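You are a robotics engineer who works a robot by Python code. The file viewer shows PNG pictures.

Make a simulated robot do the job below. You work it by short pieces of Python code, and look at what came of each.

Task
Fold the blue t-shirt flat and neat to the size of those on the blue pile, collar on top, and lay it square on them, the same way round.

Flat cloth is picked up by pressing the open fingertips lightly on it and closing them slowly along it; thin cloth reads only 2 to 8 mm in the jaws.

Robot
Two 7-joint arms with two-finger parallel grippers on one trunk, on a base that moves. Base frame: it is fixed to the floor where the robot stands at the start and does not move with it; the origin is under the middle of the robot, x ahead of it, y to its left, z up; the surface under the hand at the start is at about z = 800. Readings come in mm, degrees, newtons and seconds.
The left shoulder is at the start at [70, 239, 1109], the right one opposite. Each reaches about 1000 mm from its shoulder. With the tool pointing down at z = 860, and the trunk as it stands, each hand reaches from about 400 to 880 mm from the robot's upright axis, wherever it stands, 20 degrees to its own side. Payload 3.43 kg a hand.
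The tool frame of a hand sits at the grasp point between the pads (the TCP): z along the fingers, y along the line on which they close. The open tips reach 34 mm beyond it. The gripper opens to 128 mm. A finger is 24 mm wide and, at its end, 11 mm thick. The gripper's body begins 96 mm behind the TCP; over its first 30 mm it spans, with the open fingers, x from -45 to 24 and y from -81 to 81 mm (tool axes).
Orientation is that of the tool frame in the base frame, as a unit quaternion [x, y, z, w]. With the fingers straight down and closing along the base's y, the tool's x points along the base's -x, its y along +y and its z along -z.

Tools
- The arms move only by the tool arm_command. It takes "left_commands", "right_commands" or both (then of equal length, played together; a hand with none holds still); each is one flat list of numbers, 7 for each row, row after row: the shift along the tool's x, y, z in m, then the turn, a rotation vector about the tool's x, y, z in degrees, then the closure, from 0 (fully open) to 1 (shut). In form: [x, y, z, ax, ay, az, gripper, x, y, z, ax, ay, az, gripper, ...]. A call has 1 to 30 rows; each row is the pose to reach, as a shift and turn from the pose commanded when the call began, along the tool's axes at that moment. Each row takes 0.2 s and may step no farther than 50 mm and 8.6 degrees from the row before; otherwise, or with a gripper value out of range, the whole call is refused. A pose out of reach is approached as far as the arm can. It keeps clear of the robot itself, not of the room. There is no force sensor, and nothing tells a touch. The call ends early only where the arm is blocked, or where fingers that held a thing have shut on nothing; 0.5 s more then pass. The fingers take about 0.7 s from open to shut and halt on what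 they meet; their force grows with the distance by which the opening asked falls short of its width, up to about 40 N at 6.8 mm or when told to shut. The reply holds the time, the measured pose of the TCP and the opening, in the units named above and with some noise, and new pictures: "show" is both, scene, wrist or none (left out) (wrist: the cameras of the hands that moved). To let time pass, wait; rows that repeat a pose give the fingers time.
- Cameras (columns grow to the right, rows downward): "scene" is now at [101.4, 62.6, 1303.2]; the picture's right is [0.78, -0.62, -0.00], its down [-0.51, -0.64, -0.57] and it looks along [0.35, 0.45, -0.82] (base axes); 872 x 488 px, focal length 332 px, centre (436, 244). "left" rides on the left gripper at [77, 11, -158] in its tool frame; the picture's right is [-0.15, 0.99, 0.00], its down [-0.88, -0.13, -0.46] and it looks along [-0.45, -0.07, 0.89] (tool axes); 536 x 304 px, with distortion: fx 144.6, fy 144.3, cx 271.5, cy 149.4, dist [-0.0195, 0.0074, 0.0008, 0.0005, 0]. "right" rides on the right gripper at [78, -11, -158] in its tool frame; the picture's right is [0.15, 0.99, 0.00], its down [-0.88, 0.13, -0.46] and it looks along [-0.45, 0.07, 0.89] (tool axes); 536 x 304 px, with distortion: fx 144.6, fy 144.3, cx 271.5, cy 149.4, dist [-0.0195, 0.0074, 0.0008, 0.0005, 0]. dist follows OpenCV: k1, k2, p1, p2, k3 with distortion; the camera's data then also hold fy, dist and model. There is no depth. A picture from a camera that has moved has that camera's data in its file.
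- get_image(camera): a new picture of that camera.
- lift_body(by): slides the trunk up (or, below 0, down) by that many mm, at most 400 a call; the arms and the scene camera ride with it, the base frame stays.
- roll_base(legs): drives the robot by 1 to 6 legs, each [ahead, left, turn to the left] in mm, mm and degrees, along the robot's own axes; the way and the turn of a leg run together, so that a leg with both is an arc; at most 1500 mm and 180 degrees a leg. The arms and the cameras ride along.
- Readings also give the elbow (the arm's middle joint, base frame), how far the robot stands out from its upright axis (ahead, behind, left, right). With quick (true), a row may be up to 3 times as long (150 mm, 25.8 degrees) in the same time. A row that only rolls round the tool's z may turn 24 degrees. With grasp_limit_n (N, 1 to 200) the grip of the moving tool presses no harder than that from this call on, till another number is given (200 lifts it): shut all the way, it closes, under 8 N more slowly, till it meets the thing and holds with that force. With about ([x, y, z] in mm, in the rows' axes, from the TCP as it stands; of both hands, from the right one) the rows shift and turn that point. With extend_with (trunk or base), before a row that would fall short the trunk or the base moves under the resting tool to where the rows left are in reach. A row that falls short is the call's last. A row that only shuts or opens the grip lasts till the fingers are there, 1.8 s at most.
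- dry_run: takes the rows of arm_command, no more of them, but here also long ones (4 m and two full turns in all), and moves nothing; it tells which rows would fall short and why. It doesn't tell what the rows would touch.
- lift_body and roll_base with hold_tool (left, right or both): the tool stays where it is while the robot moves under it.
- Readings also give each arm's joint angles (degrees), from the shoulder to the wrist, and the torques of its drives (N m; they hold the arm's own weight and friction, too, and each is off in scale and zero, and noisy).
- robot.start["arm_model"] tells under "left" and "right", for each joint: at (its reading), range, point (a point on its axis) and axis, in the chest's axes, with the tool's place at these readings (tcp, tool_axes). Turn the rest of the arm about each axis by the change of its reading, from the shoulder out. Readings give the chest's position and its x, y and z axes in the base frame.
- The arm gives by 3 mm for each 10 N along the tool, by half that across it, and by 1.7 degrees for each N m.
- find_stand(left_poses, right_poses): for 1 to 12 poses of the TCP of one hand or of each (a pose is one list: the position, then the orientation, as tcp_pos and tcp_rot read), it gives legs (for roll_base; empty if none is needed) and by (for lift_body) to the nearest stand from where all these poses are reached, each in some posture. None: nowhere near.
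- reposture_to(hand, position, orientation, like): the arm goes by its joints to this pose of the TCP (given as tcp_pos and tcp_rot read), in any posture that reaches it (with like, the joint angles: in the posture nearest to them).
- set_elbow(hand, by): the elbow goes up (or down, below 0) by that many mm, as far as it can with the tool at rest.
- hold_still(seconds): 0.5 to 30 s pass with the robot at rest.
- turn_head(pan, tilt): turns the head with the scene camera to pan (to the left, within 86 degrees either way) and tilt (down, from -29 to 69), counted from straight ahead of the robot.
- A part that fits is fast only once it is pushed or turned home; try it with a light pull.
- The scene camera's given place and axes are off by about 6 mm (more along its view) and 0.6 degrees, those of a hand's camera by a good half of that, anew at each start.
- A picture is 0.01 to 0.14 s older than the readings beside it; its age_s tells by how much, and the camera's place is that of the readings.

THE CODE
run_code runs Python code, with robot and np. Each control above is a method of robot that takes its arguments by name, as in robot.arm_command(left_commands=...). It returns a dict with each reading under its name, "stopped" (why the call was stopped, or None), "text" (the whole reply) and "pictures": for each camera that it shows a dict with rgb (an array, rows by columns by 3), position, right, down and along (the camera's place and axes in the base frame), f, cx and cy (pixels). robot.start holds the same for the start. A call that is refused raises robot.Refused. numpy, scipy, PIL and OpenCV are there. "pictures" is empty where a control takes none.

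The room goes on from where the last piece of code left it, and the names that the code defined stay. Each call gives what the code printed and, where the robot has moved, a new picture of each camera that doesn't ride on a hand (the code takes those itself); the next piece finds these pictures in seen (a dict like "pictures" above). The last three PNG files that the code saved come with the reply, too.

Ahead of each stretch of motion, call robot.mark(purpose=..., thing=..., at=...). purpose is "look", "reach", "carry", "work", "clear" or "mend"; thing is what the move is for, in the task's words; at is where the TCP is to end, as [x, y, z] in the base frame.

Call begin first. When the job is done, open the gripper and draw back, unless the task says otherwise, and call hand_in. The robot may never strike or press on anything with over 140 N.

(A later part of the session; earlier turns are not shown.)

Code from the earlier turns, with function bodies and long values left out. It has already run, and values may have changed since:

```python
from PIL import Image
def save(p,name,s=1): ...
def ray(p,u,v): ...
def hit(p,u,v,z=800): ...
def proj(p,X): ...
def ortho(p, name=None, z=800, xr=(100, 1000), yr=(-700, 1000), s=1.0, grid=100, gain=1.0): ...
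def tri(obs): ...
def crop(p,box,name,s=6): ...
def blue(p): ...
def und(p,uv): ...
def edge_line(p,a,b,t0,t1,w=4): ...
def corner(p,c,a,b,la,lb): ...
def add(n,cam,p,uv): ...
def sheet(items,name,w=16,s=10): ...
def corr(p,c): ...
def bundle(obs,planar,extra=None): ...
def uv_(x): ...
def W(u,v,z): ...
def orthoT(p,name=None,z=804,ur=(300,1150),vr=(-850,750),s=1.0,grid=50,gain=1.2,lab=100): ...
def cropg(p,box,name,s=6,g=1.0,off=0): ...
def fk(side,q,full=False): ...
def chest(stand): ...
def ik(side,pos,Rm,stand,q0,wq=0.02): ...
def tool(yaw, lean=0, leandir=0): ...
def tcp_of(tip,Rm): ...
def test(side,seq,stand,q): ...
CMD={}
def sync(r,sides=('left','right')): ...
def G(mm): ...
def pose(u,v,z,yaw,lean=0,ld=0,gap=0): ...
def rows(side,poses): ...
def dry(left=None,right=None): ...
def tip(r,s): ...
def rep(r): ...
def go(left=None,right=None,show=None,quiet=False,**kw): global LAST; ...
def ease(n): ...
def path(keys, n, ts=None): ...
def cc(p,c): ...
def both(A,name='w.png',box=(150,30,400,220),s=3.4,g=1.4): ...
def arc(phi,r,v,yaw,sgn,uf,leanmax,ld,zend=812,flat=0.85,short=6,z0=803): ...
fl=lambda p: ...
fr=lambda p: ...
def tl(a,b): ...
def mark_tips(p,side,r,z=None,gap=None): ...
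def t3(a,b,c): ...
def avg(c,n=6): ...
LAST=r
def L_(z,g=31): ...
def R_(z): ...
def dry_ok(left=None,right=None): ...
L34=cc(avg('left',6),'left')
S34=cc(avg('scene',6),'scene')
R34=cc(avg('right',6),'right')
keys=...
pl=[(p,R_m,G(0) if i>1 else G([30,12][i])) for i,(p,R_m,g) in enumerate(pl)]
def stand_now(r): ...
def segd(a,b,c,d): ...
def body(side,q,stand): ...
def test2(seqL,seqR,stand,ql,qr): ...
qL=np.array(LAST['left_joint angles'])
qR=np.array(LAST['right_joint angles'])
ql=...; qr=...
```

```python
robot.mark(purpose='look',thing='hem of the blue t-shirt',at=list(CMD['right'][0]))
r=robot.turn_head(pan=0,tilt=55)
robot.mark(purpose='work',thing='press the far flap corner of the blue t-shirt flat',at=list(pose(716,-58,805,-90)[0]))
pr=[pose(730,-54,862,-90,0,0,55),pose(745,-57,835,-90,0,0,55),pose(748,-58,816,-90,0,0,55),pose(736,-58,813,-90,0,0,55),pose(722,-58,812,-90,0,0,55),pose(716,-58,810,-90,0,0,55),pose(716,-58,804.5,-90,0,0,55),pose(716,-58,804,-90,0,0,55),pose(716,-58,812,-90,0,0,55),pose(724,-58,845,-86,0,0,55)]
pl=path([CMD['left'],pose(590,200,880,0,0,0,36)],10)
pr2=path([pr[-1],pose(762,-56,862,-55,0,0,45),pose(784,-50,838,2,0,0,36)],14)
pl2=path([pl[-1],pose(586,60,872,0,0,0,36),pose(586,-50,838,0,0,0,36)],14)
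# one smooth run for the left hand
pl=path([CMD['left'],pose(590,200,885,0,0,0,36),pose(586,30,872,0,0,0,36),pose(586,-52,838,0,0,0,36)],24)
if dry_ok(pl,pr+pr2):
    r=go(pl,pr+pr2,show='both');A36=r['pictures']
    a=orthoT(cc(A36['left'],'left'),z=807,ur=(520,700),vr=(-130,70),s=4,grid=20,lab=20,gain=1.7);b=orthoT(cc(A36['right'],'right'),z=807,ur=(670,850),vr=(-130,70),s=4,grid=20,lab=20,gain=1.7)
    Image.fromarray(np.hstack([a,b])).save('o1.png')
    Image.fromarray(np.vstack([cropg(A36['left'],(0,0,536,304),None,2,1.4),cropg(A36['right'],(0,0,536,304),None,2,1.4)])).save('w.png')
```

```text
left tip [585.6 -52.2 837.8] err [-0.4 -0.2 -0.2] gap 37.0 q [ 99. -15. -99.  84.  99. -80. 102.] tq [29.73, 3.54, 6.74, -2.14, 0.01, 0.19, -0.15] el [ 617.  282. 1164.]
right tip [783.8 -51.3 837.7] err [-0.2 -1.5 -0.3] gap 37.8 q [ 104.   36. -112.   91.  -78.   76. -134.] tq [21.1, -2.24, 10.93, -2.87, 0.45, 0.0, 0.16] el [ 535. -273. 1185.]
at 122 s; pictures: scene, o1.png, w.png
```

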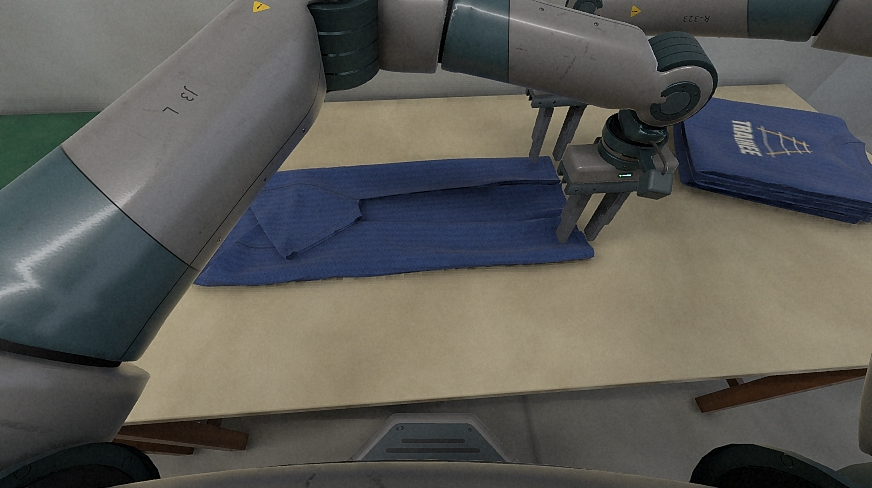

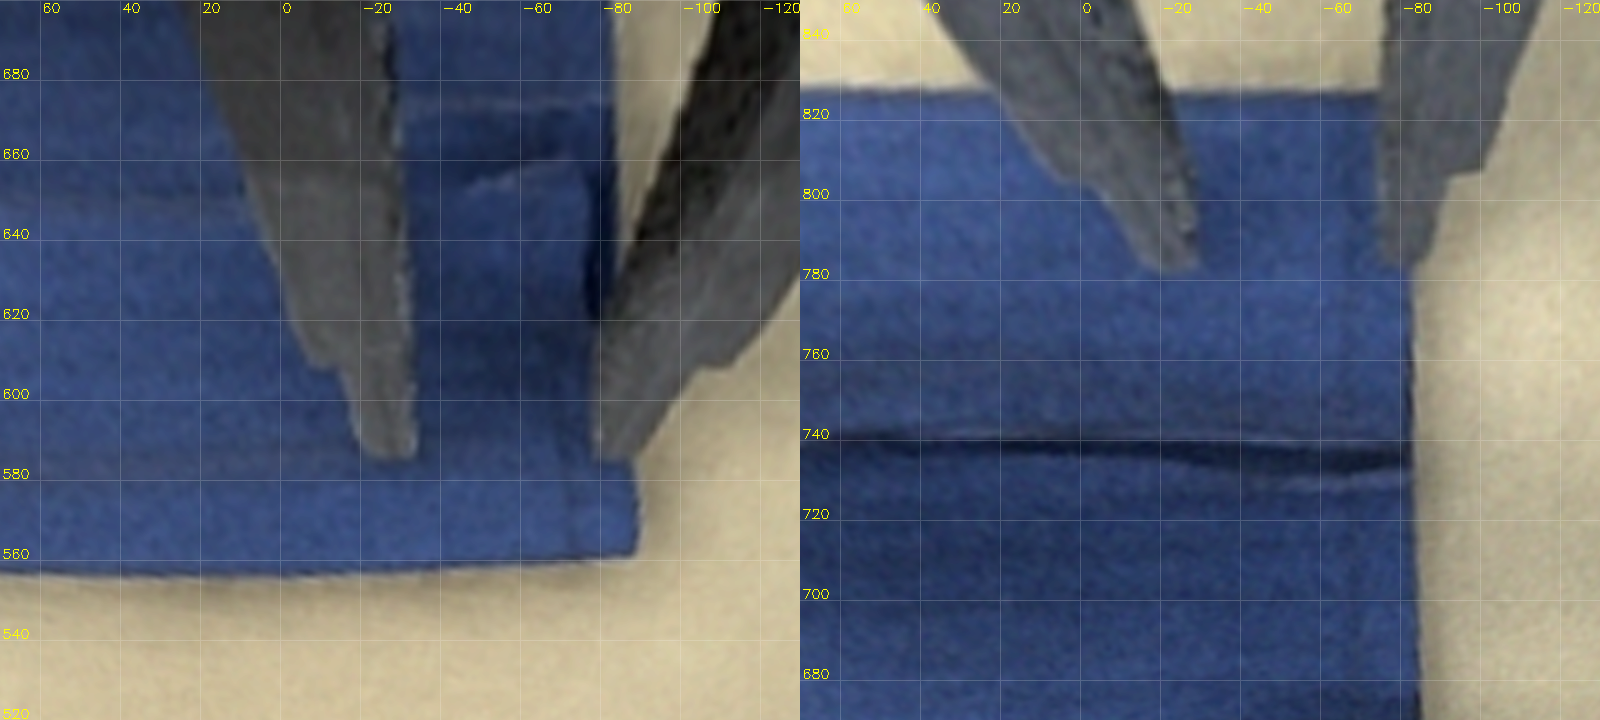

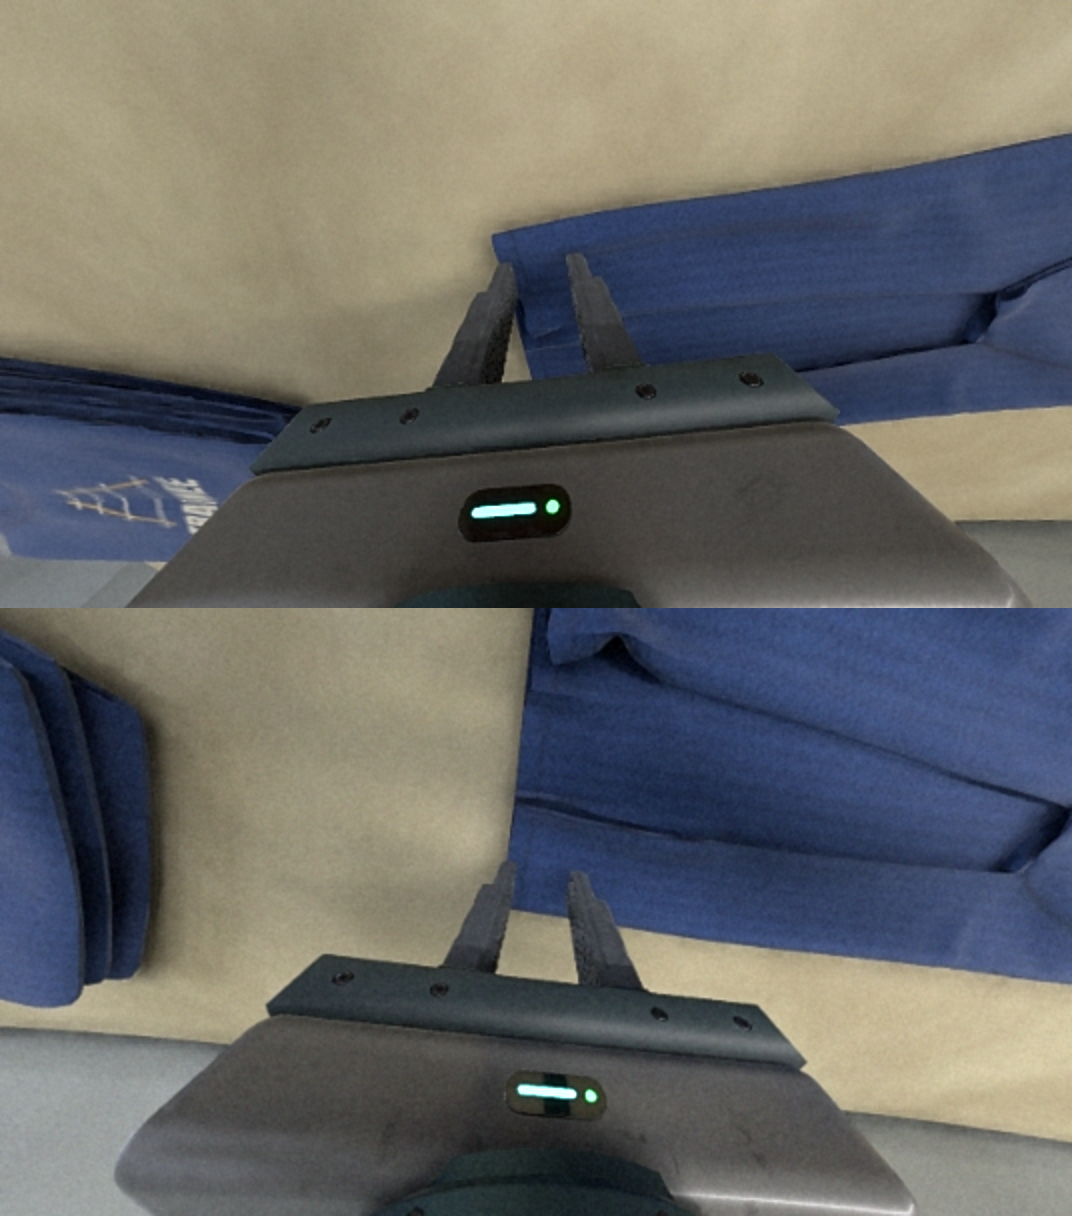

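```python
robot.mark(purpose='reach',thing='hem corners of the blue t-shirt',at=list(pose(590,-55,805,0)[0]))
def L_(z,v=-55,g=36): return pose(590,v,z,0,0,0,g)
def R_(z,v=-52,g=36): return pose(790,v,z,2,0,0,g)
r=go([L_(824),L_(812),L_(807)],[R_(824),R_(812),R_(807)])
r=go([L_(804)],[R_(804)])
```

```text
left tip [589.5 -55.1 807.7] err [-0.7 -0.3  0.7] gap 34.0 q [  97.  -16. -102.   82.   98.  -78.  102.] tq [28.74, 2.31, 6.44, -2.62, 0.17, 0.13, -0.25] el [ 617.  276. 1148.]
right tip [790.3 -52.8 806.7] err [ 0.  -0.9 -0.3] gap 35.9 q [ 102.   35. -113.   90.  -81.   74. -134.] tq [21.36, -1.36, 10.52, -0.64, 0.58, 0.02, 0.24] el [ 541. -270. 1168.]
left tip [589.1 -55.2 805.3] err [-1.  -0.3  1.3] gap 34.0 q [  97.  -16. -102.   82.   98.  -78.  102.] tq [27.65, 2.66, 5.94, -2.26, 0.1, 0.16, -0.15] el [ 616.  275. 1147.]
right tip [790.3 -52.7 805.4] err [ 0.1 -0.8  1.4] gap 35.9 q [ 101.   35. -113.   90.  -81.   73. -134.] tq [20.23, -1.99, 10.25, -1.72, 0.64, -0.11, -0.05] el [ 541. -269. 1167.]
at 126 s; pictures: scene
```

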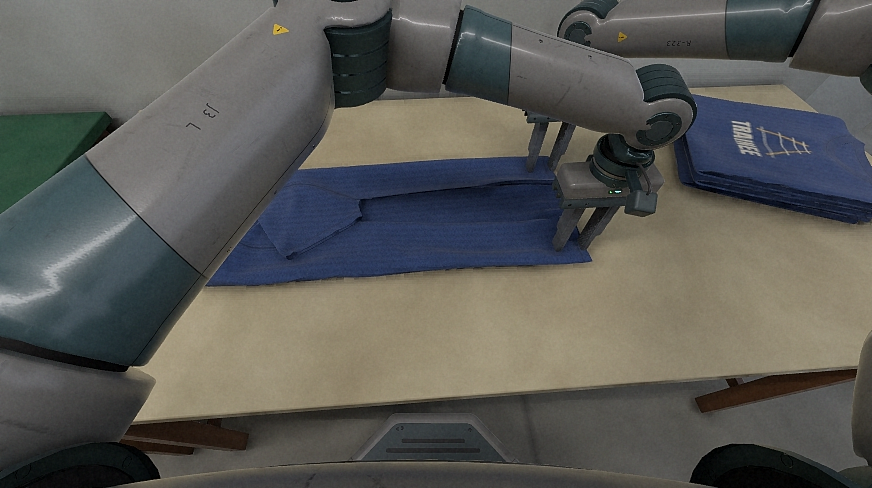

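```python
robot.mark(purpose='work',thing='pinch the hem corners of the blue t-shirt',at=list(pose(590,-15,845,0)[0]))
gs=[29,23,17,11,0,0,0]
pl=[L_(803,-55+(34-max(g,7))/2,g) for g in gs];pr=[R_(803.3,-52+(36-max(g,7))/2,g) for g in gs]
pl+=[pose(589,-36,812,0),pose(588,-24,828,0),pose(587,-8,846,0)];pr+=[pose(790,-33,812,2),pose(791,-21,828,2),pose(792,-5,846,2)]
r=go(pl,pr,show='both');A37=r['pictures']
Image.fromarray(np.vstack([cropg(A37['left'],(120,40,480,210),None,4,1.7),cropg(A37['right'],(120,0,480,190),None,4,1.7)])).save('w.png')
cropg(A37['scene'],(420,110,680,290),'c1.png',5,1.6)
```

```text
left tip [586.4  -8.  846.4] err [-0.8 -0.1  0.4] gap 4.3 q [101. -10. -99.  92. 100. -79. 104.] tq [29.92, 3.08, 6.56, -2.24, 0.13, 0.19, -0.22] el [ 629.  322. 1181.]
right tip [792.3  -6.  845.6] err [ 0.3 -1.2 -0.4] gap 7.3 q [ 104.   31. -111.   89.  -78.   76. -131.] tq [23.54, -2.06, 11.43, -1.67, 0.6, -0.05, 0.1] el [ 555. -240. 1190.]
at 129 s; pictures: scene, w.png, c1.png
```

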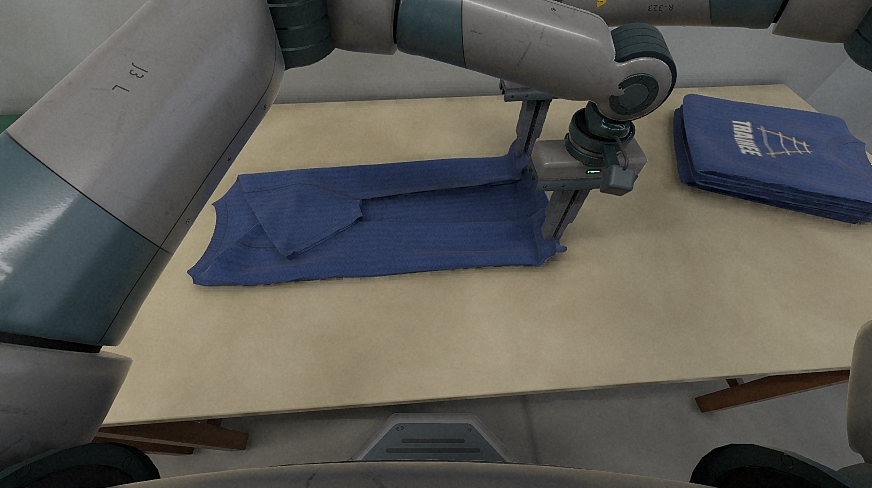

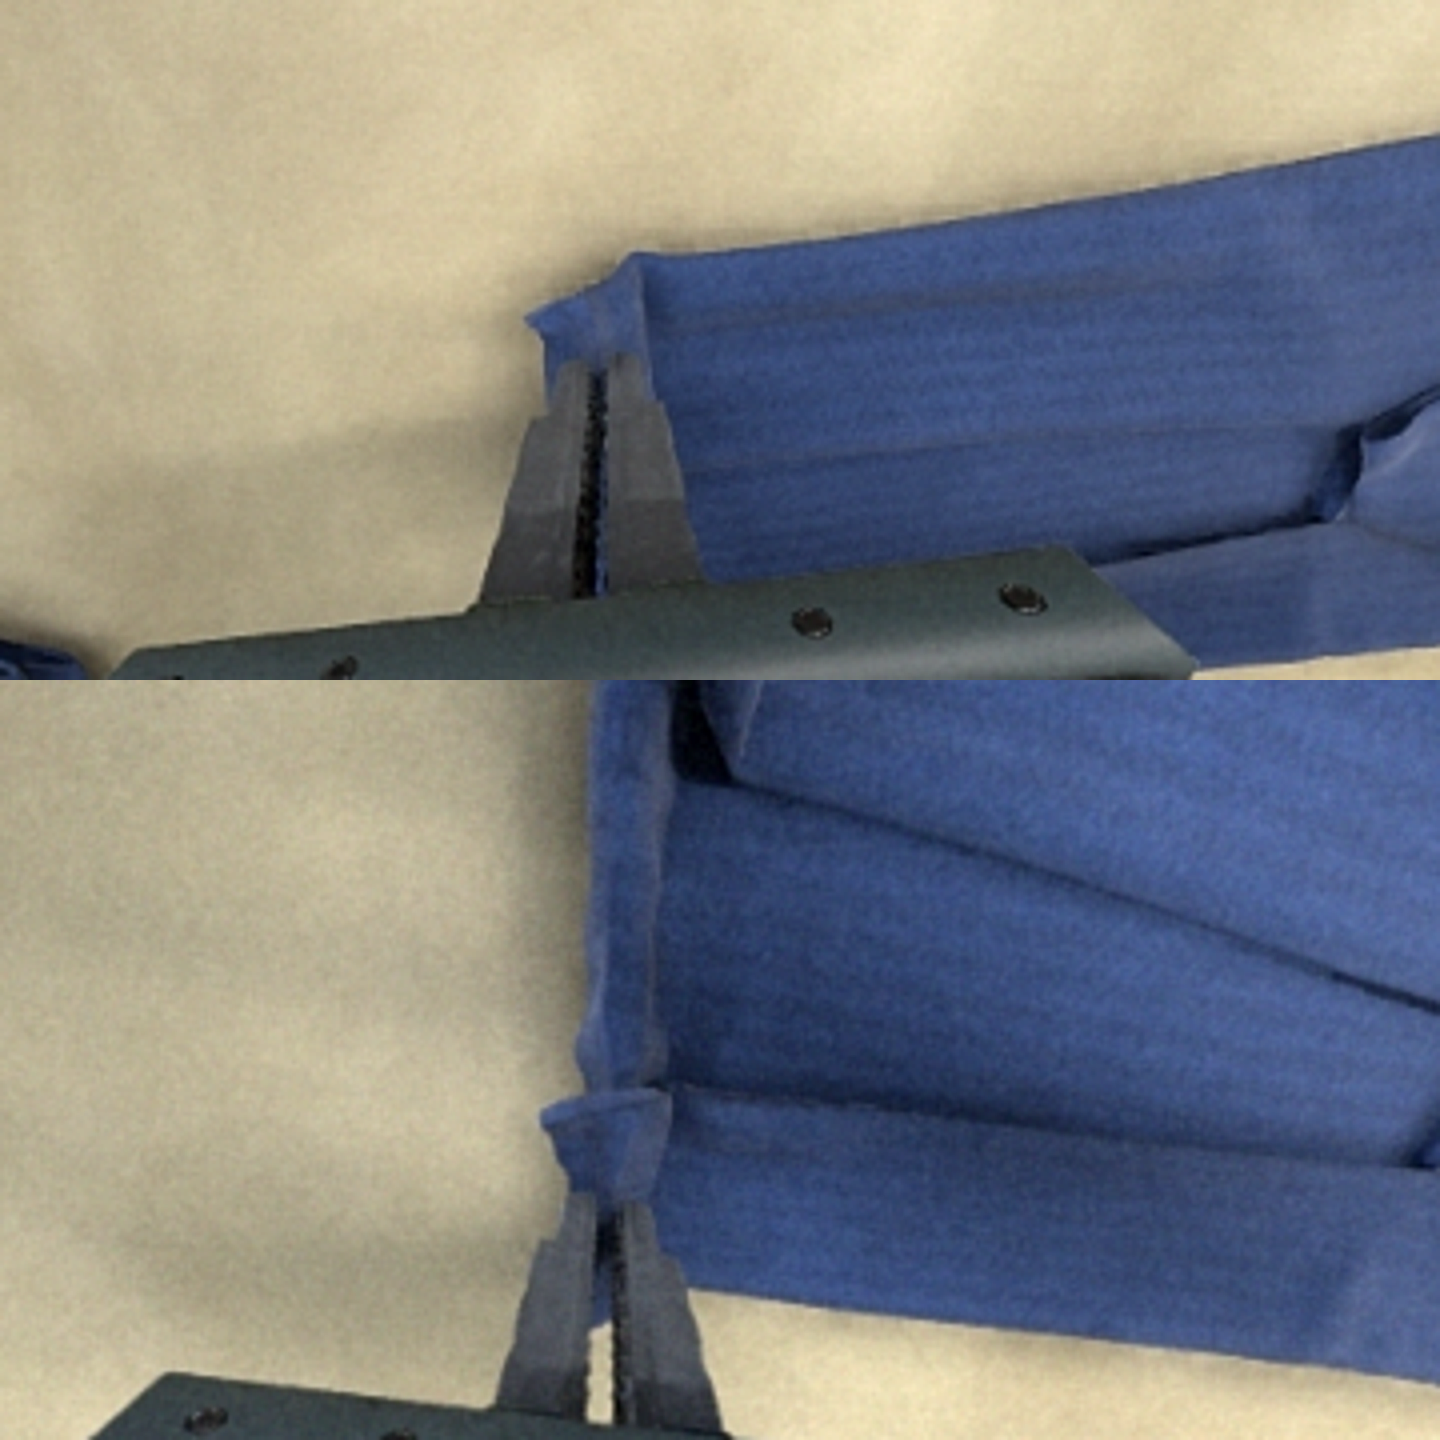

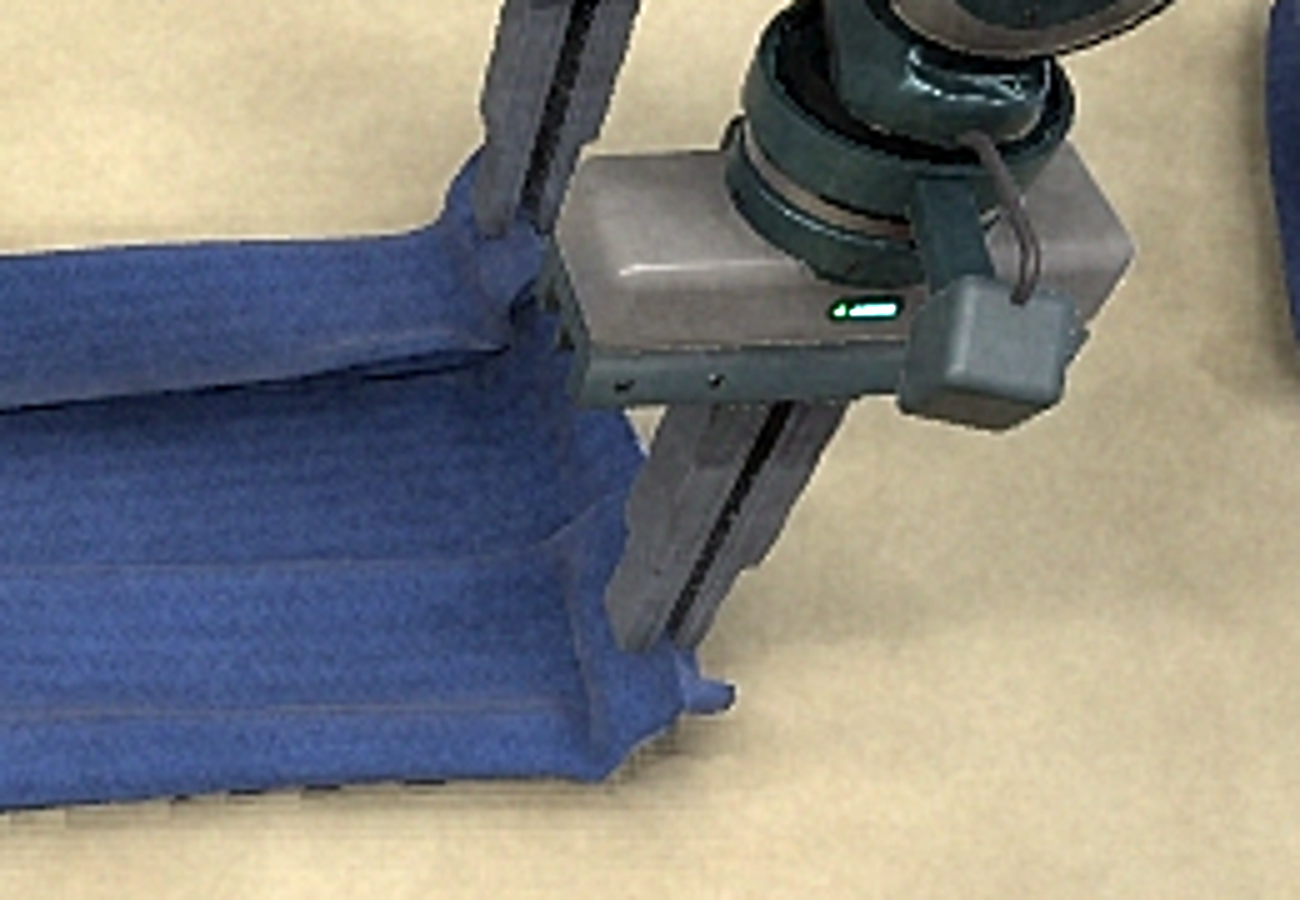

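```python
robot.mark(purpose='work',thing='fold the hem of the blue t-shirt up to the collar',at=list(pose(580,555,818,0)[0]))
pl=[pose(586.5,12,866,0),pose(586,38,890,0),pose(585.5,60,911,0)];pr=[pose(792.5,14,866,2),pose(793,40,890,2),pose(793,62,911,2)]
r=go(pl,pr,show='both');A38=r['pictures']
Image.fromarray(np.vstack([cropg(A38['left'],(170,60,400,190),None,6,1.9),cropg(A38['right'],(170,0,400,160),None,6,1.9)])).save('w.png')
cropg(A38['scene'],(420,110,620,290),'c1.png',6,1.8)
```

```text
left tip [585.2  60.3 910.8] err [-0.4  0.4 -0.2] gap 4.3 q [106.  -0. -95. 103. 104. -82. 105.] tq [30.09, 3.94, 6.81, -3.28, 0.21, 0.11, -0.2] el [ 637.  392. 1224.]
right tip [793.2  61.2 910.9] err [ 0.2 -0.8 -0.1] gap 7.3 q [ 109.   24. -108.   87.  -72.   81. -127.] tq [23.17, -1.18, 11.05, -2.47, 0.63, 0.0, 0.11] el [ 570. -193. 1228.]
at 131 s; pictures: scene, w.png, c1.png
```

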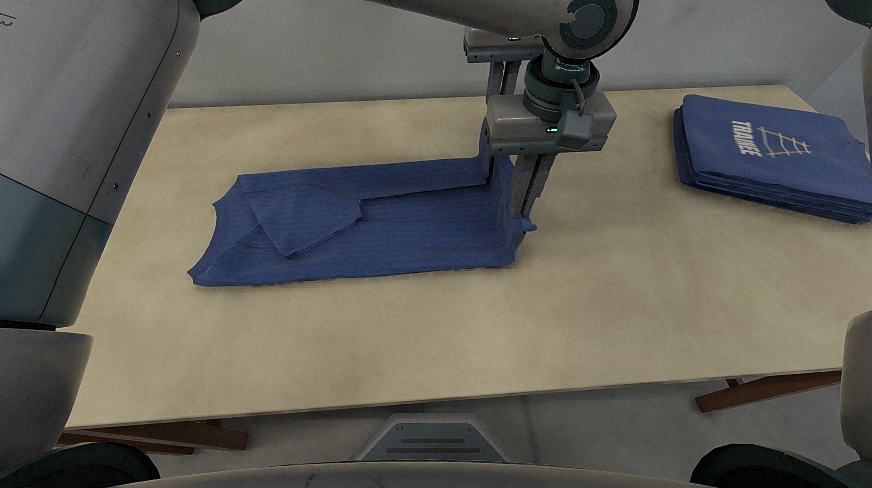

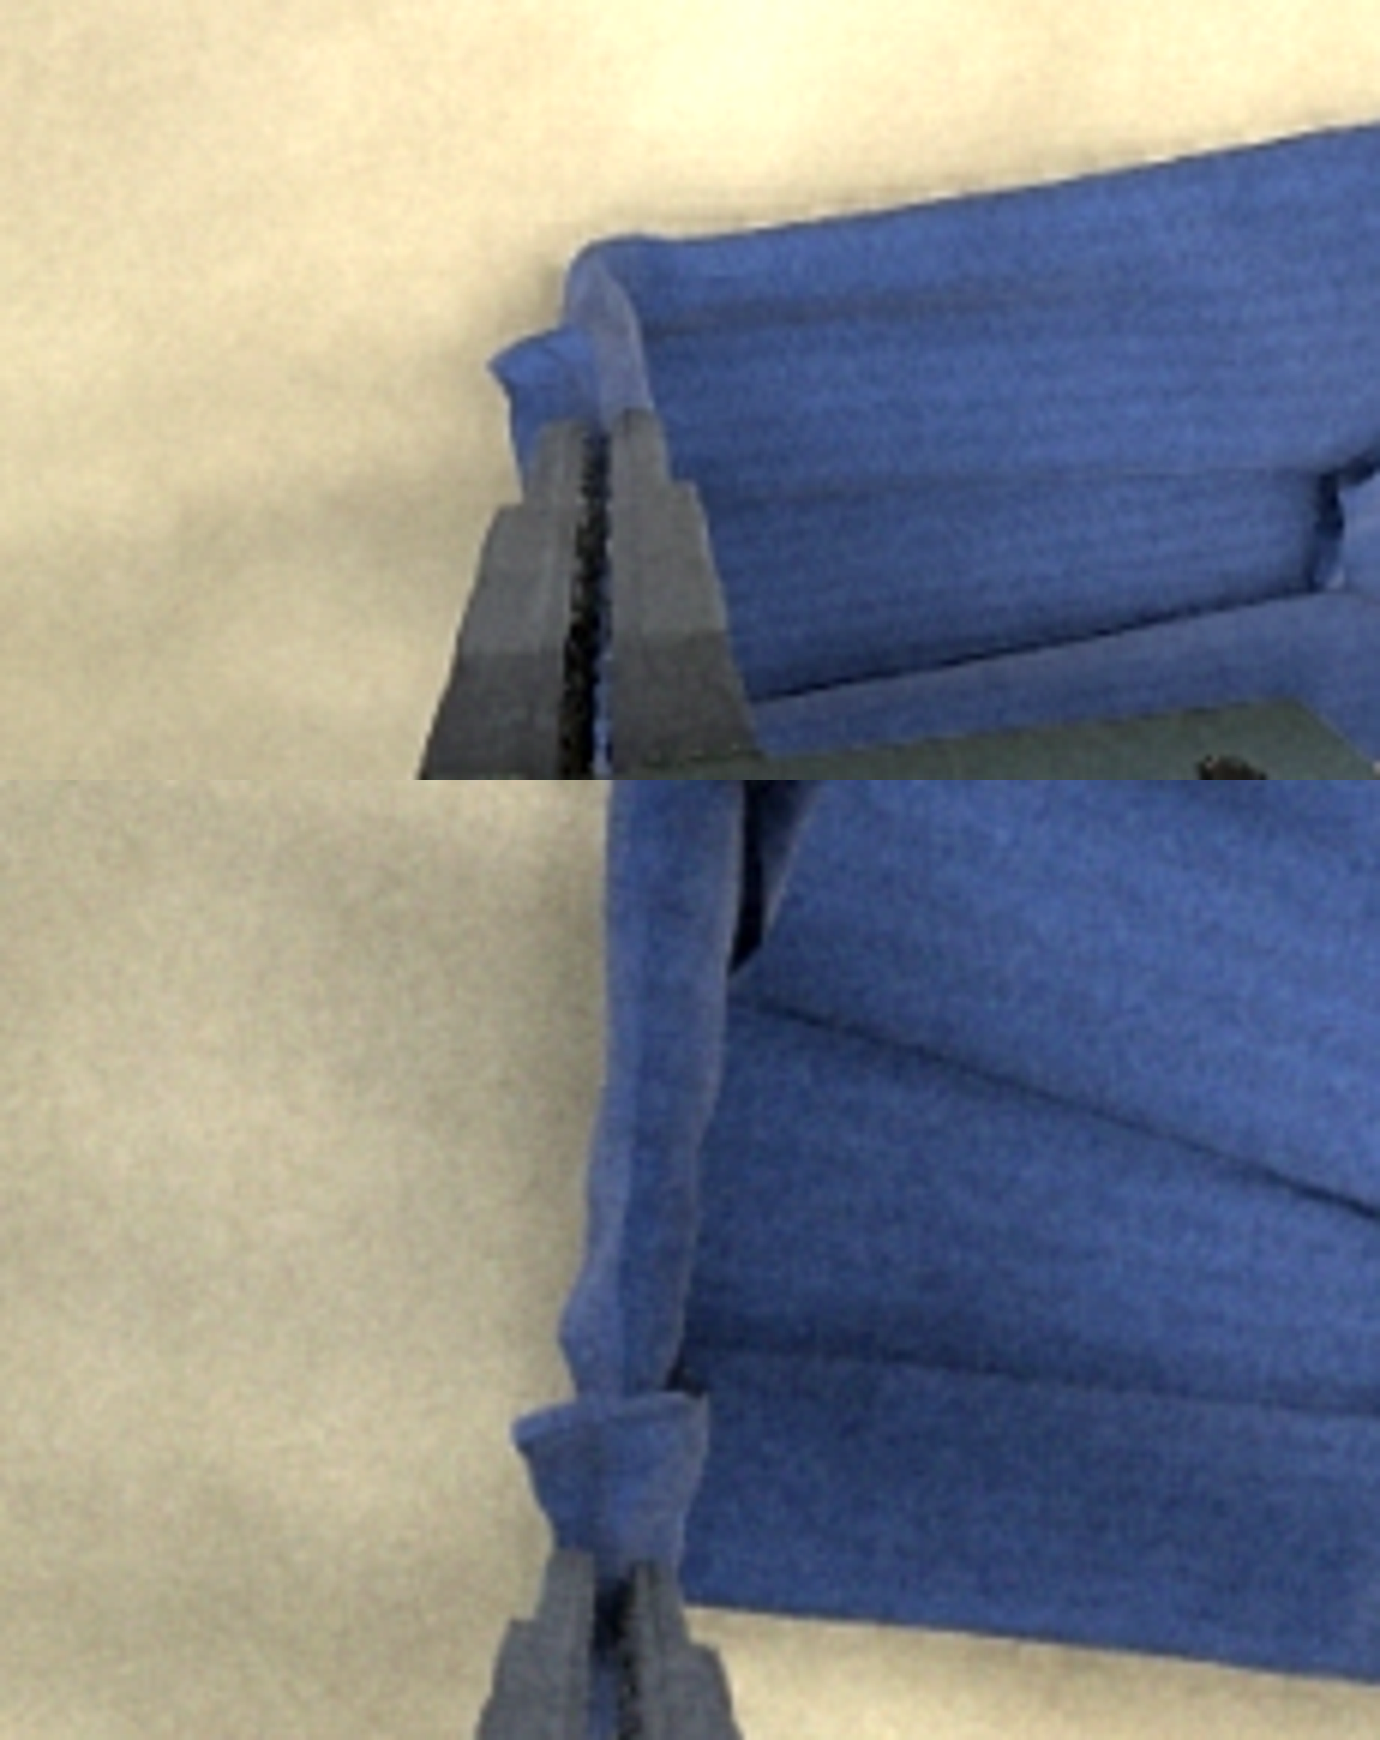

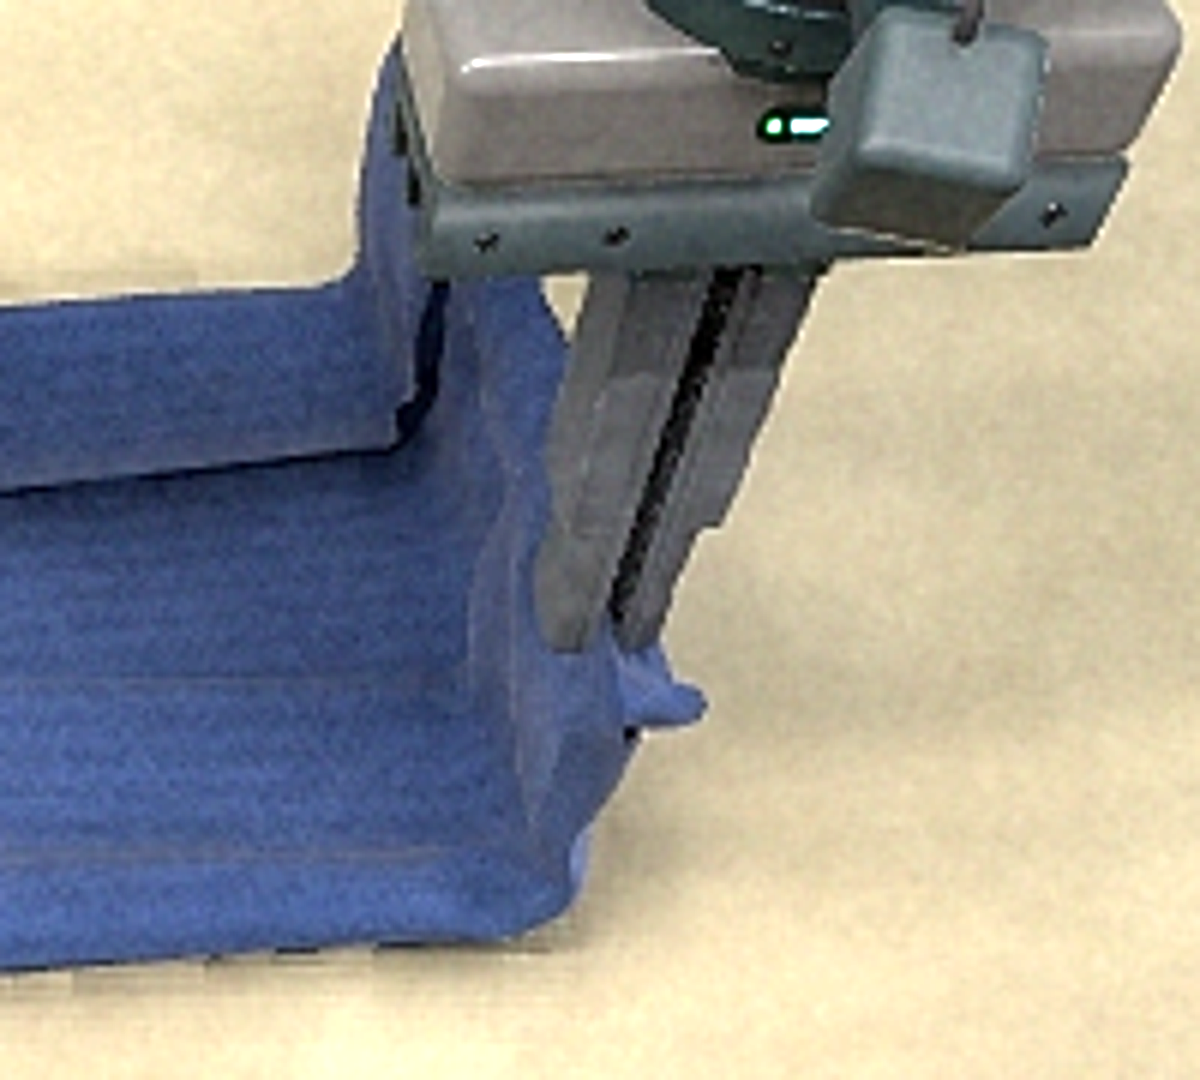

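```python
pl=path([CMD['left'],pose(584,160,1005,0),pose(582,245,1072,0)],9);pr=path([CMD['right'],pose(791,162,1005,2),pose(789,247,1072,2)],9)
def leg_to(r,u0,v0,hd):
    x,y,h=r['robot x, y, heading'];d=W(u0,v0,0)[:2]-[x,y];t=hd-h;a=np.radians(h+t/2)
    k=1 if abs(t)<1e-3 else np.radians(t/2)/np.sin(np.radians(t/2))
    return [float(k*(d[0]*np.cos(a)+d[1]*np.sin(a))),float(k*(-d[0]*np.sin(a)+d[1]*np.cos(a))),float(t)]
test2([(582,245,1072,0),(578,450,915,0,10,90),(577,555,820,0,18,90)],[(789,247,1072,2),(785,450,915,2,10,90),(783,555,820,2,18,90)],(150,420,17.5,0),np.array(LAST['left_joint angles']),np.array(LAST['right_joint angles']))
if dry_ok(pl,pr):
    r=go(pl,pr,show='scene');A39=r['pictures']
    lg=leg_to(r,150,420,17.5);print(lg)
    r=robot.roll_base(legs=[lg],hold_tool='both');LAST=r
    print(r['stopped'],r['text'][:120]);rep(r);sync(r);print(stand_now(r))
    A40={c:robot.get_image(camera=c)['pictures'][c] for c in ('left','right','scene')}
    Image.fromarray(np.vstack([cropg(A40['left'],(0,0,536,220),None,3,1.5),cropg(A40['right'],(0,0,536,220),None,3,1.5)])).save('w.png')
```

```text
(582, 245, 1072) [117.  -8. -83.  87. 117. -94.  96.] 0 | [ 121.   31. -105.   85.  -64.   95. -129.] 0 clear 153
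(578, 450, 915) [100.  26. -89. 127.  99. -79.  99.] 0 | [ 109.    4. -110.   76.  -70.   87. -113.] 0 clear 186
(577, 555, 820) [ 88.  48. -94. 134.  87. -69.  83.] 0 | [  98.  -18. -115.   51.  -73.   91. -116.] 0 clear 180
left tip [ 581.3  245.5 1072.4] err [-0.8  0.5  0.4] gap 4.3 q [118.  25. -84. 116. 121. -94.  97.] tq [26.56, -0.03, 5.99, -5.49, 0.07, 0.19, -0.17] el [ 590.  580. 1302.]
right tip [ 788.   245.8 1072.2] err [-1.  -1.2  0.2] gap 7.3 q [ 118.    0. -100.   63.  -62.   94. -125.] tq [22.28, 4.06, 9.59, -3.5, 0.46, -0.12, 0.1] el [ 578.  -21. 1302.]
[3.622352758598775, 198.93869326018736, 6.199999999999999]
None clock: 139.3
left_tcp_pos: [495.3, 389.2, 1105.9]
left_tcp_rot: [-0.131, 0.991, 0.0, 0.003]
left_finger_gap: 4.3
left_jo
left tip [ 580.6  244.7 1071.9] err [-1.6 -0.3 -0.1] gap 4.3 q [119.  -8. -84.  87. 118. -93.  95.] tq [26.61, 6.89, 6.47, -4.94, 0.08, 0.1, -0.17] el [ 578.  583. 1313.]
right tip [ 787.5  244.4 1071.8] err [-1.5 -2.7 -0.2] gap 7.3 q [ 121.   32. -104.   86.  -64.   96. -128.] tq [19.93, -3.68, 10.67, -3.52, 0.55, 0.08, 0.05] el [ 561.   -7. 1297.]
(np.float64(147.01544676611547), np.float64(418.0223778844375), 17.3, -0.7000000000000455)
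at 140 s; pictures: scene, w.png
```

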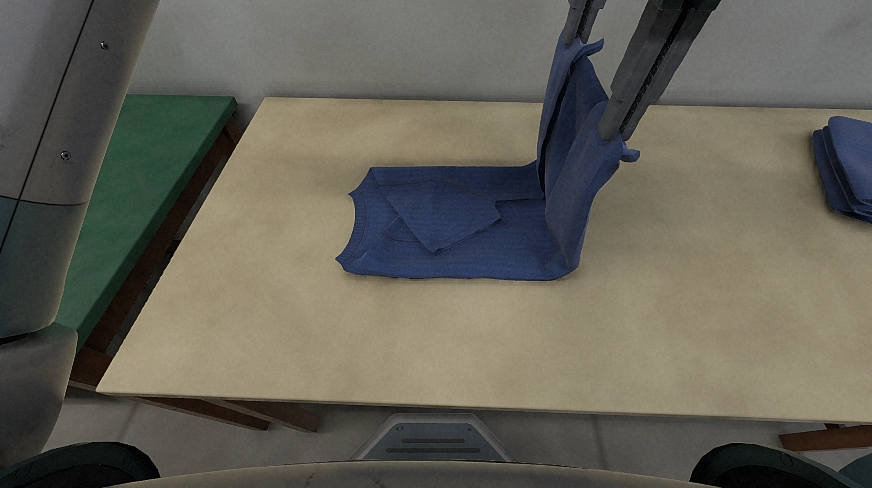

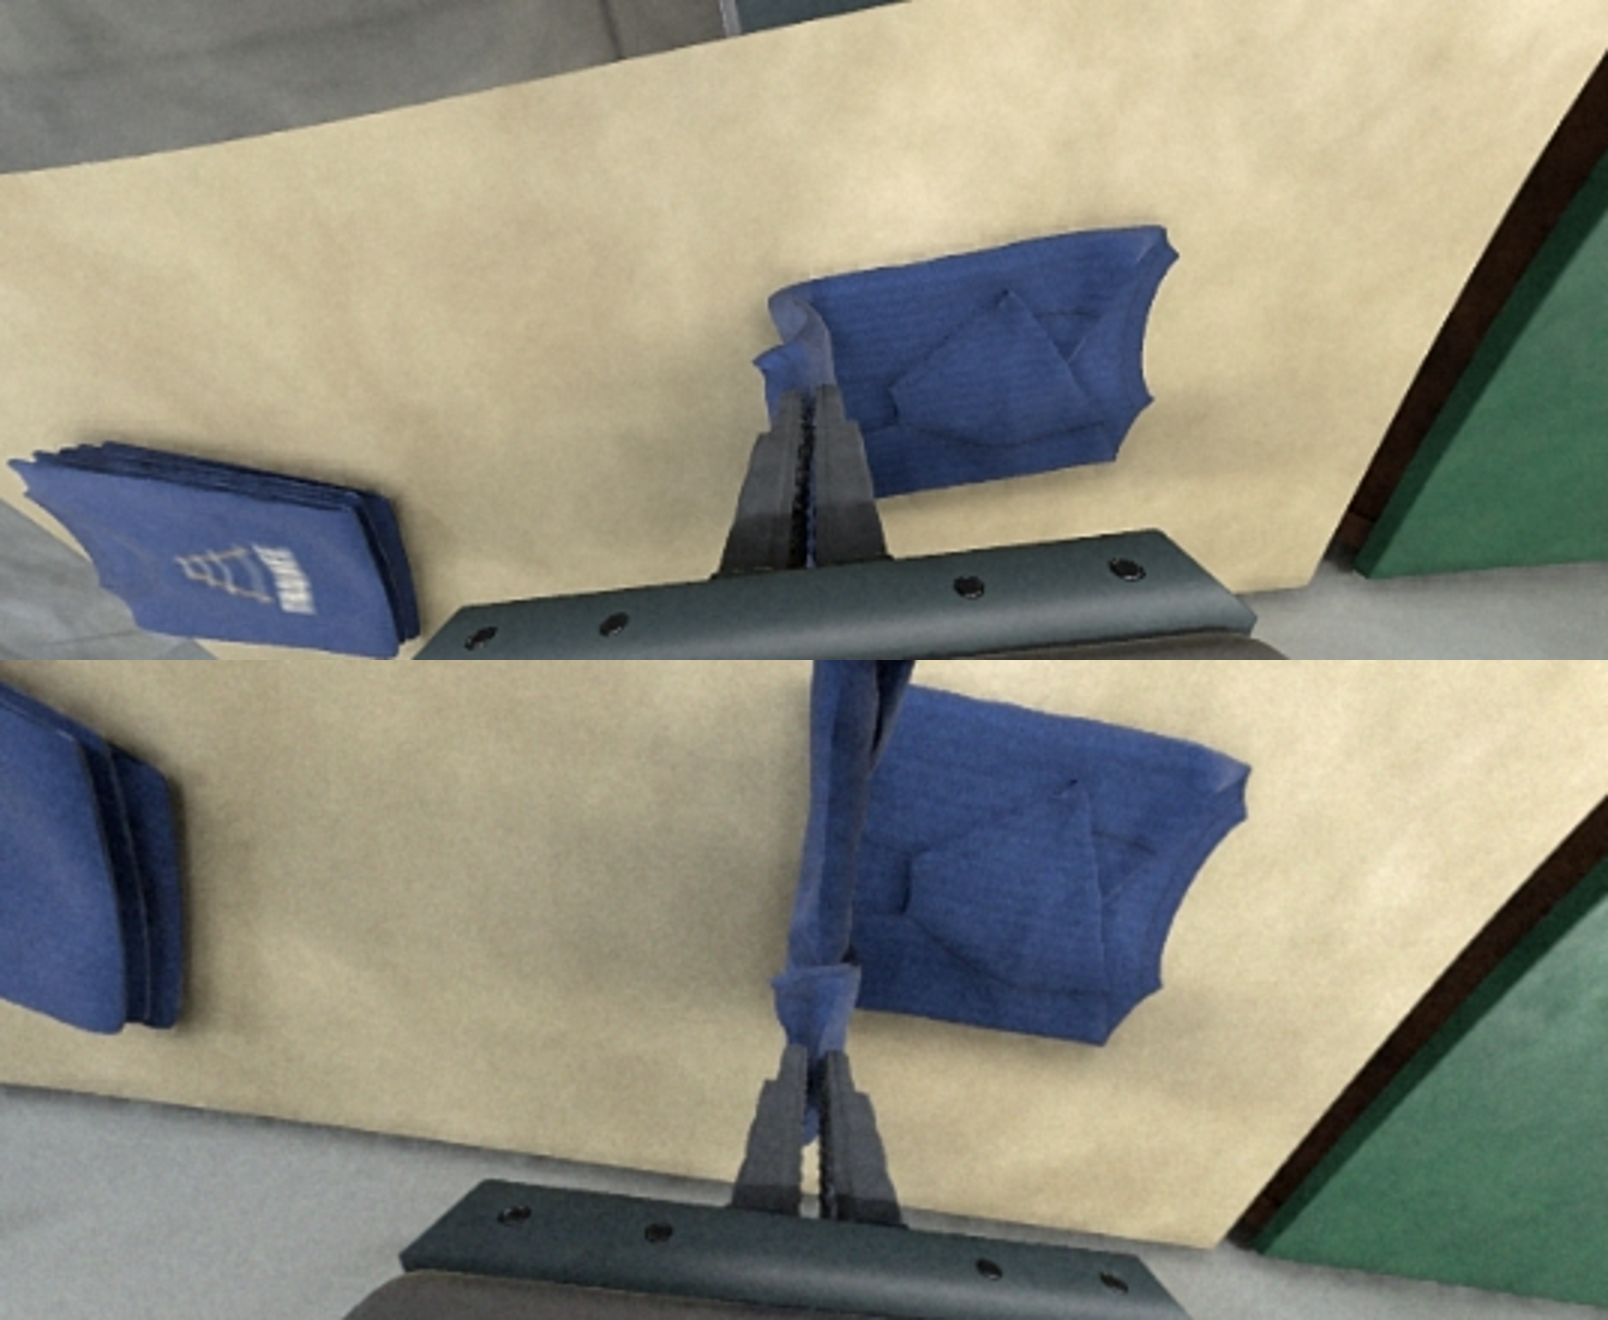

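```python
import inspect
print(CMD)
p=robot.get_image(camera='scene')
print(p.keys())
```

```text
{'left': (array([ 495.3,  389.2, 1105.9]), array([[-9.65634260e-01, -2.59836618e-01,  5.95045689e-03],
       [-2.59836618e-01,  9.65652274e-01,  7.86589155e-04],
       [-5.95045689e-03, -7.86589155e-04, -9.99981987e-01]]), 1.0), 'right': (array([ 695.1,  443.4, 1105.8]), array([[-9.56193270e-01, -2.92735511e-01, -5.91982832e-04],
       [-2.92735511e-01,  9.56185271e-01,  3.95588528e-03],
       [-5.91982832e-04,  3.95588528e-03, -9.99992000e-01]]), 1.0)}
dict_keys(['stopped', 'text', 'taken', 'pictures'])
at 140 s; pictures: none, as the robot has not moved
```

```python
ps=avg('scene',4)
Image.fromarray(ps['rgb']).resize((1744,976),Image.BICUBIC).save('s.png')
A={c:avg(c,3) for c in ('left','right')}
Image.fromarray(np.hstack([A['left']['rgb'],A['right']['rgb']])).resize((2144,608),Image.BICUBIC).save('w.png')
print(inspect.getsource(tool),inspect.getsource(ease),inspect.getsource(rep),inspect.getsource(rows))
print({k:v for k,v in LAST.items() if k not in('pictures','text')})
```

```text
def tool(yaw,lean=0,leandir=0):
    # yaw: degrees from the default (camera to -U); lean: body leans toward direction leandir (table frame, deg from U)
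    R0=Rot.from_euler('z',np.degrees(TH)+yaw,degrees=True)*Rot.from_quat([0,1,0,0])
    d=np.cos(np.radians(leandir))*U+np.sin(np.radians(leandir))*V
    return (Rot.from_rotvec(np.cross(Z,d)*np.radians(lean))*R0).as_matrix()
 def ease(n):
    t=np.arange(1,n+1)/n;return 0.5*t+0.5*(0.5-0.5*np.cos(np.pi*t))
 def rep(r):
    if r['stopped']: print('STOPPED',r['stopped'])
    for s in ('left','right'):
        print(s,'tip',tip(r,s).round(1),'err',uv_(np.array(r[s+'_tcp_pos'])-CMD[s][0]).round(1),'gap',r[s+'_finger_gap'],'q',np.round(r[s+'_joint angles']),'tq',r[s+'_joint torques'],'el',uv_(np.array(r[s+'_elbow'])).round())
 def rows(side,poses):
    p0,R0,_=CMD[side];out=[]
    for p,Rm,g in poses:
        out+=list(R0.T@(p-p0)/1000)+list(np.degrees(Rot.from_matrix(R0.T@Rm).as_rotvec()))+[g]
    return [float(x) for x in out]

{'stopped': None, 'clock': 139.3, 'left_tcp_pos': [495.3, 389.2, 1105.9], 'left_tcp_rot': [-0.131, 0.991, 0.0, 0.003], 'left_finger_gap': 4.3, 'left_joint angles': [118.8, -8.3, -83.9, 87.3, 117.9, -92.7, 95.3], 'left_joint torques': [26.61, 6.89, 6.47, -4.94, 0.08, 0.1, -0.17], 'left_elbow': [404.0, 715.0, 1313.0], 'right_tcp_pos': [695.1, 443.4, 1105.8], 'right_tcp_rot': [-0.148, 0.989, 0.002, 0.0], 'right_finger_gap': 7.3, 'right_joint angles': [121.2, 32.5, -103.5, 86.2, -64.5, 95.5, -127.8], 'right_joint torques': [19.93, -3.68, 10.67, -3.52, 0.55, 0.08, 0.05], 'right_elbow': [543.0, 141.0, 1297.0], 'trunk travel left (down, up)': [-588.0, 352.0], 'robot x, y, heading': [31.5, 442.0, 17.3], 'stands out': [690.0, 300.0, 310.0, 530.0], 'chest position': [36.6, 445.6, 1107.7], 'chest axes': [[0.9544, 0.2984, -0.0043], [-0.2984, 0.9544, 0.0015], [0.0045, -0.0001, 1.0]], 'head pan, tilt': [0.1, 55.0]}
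at 140 s; pictures: s.png
```

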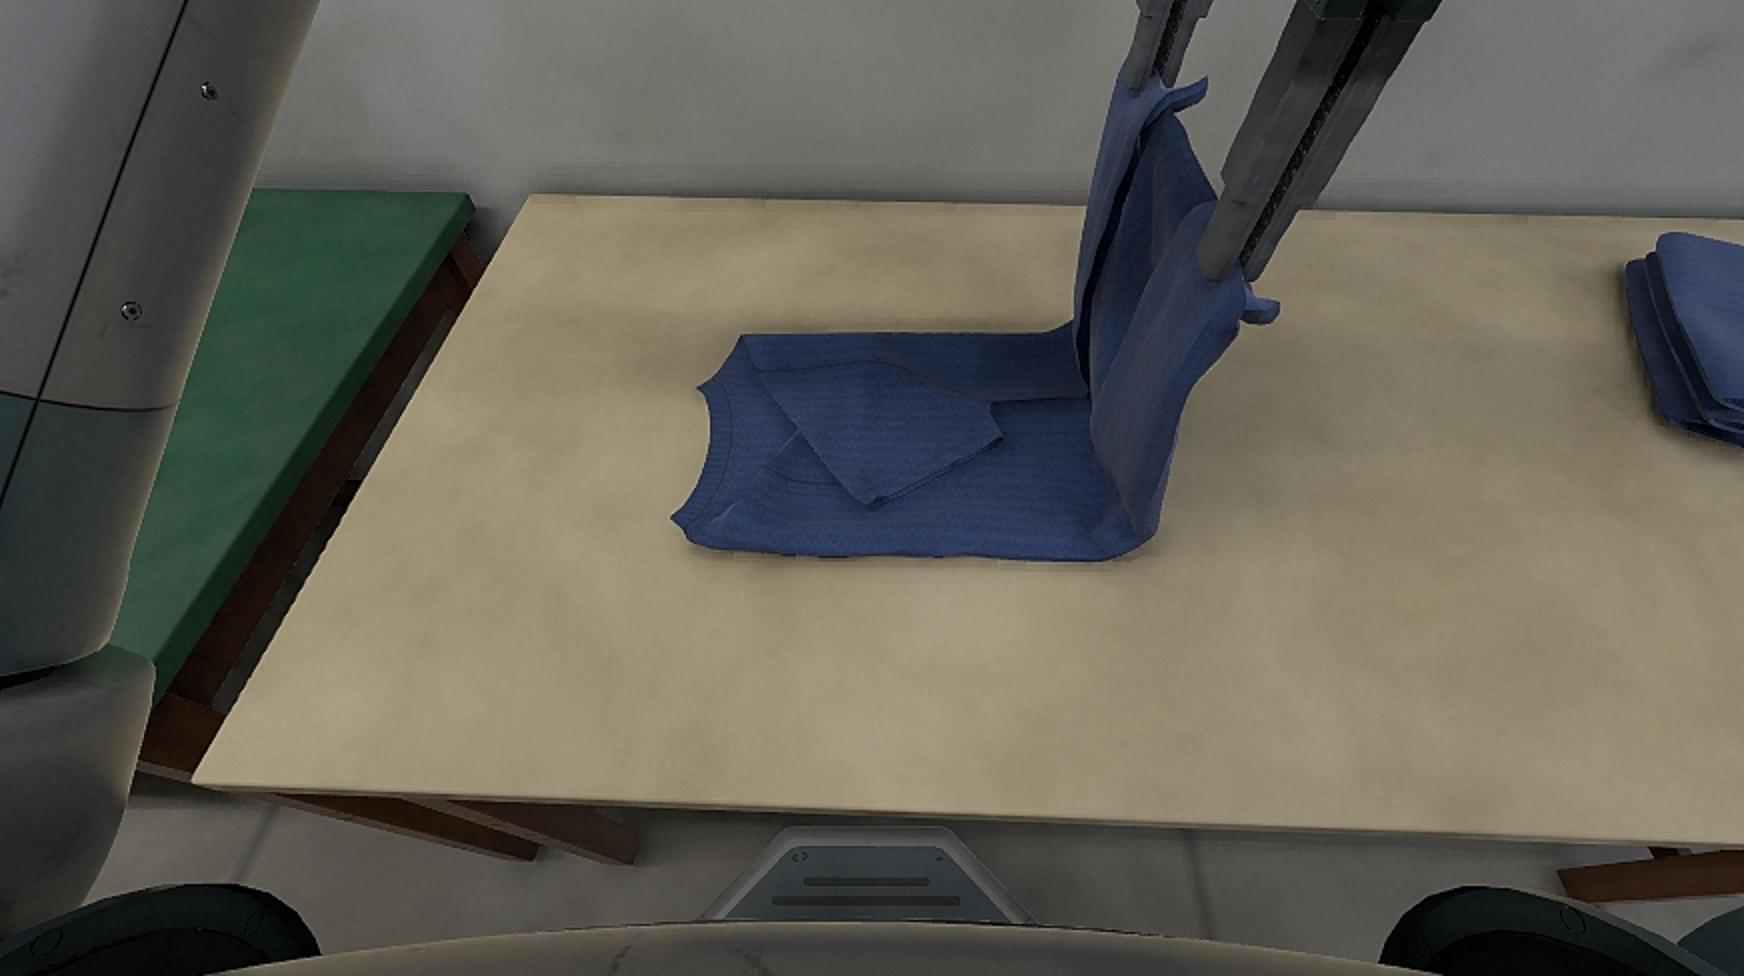

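View w.png

```text
The path w.png is not an absolute path, it should start with `/`. Maybe you meant /w.png?
```

```python
Image.fromarray(np.clip(np.vstack([A['left']['rgb'],A['right']['rgb']])*1.4,0,255).astype(np.uint8)).resize((1340,1520),Image.BICUBIC).save('w2.png')
orthoT(cc(ps,'scene'),'o.png',z=806,ur=(450,950),vr=(100,700),s=2,gain=1.6)
import os;print(os.getcwd())
```

```text
/workdir/runs/start0
at 140 s; pictures: w2.png, o.png
```

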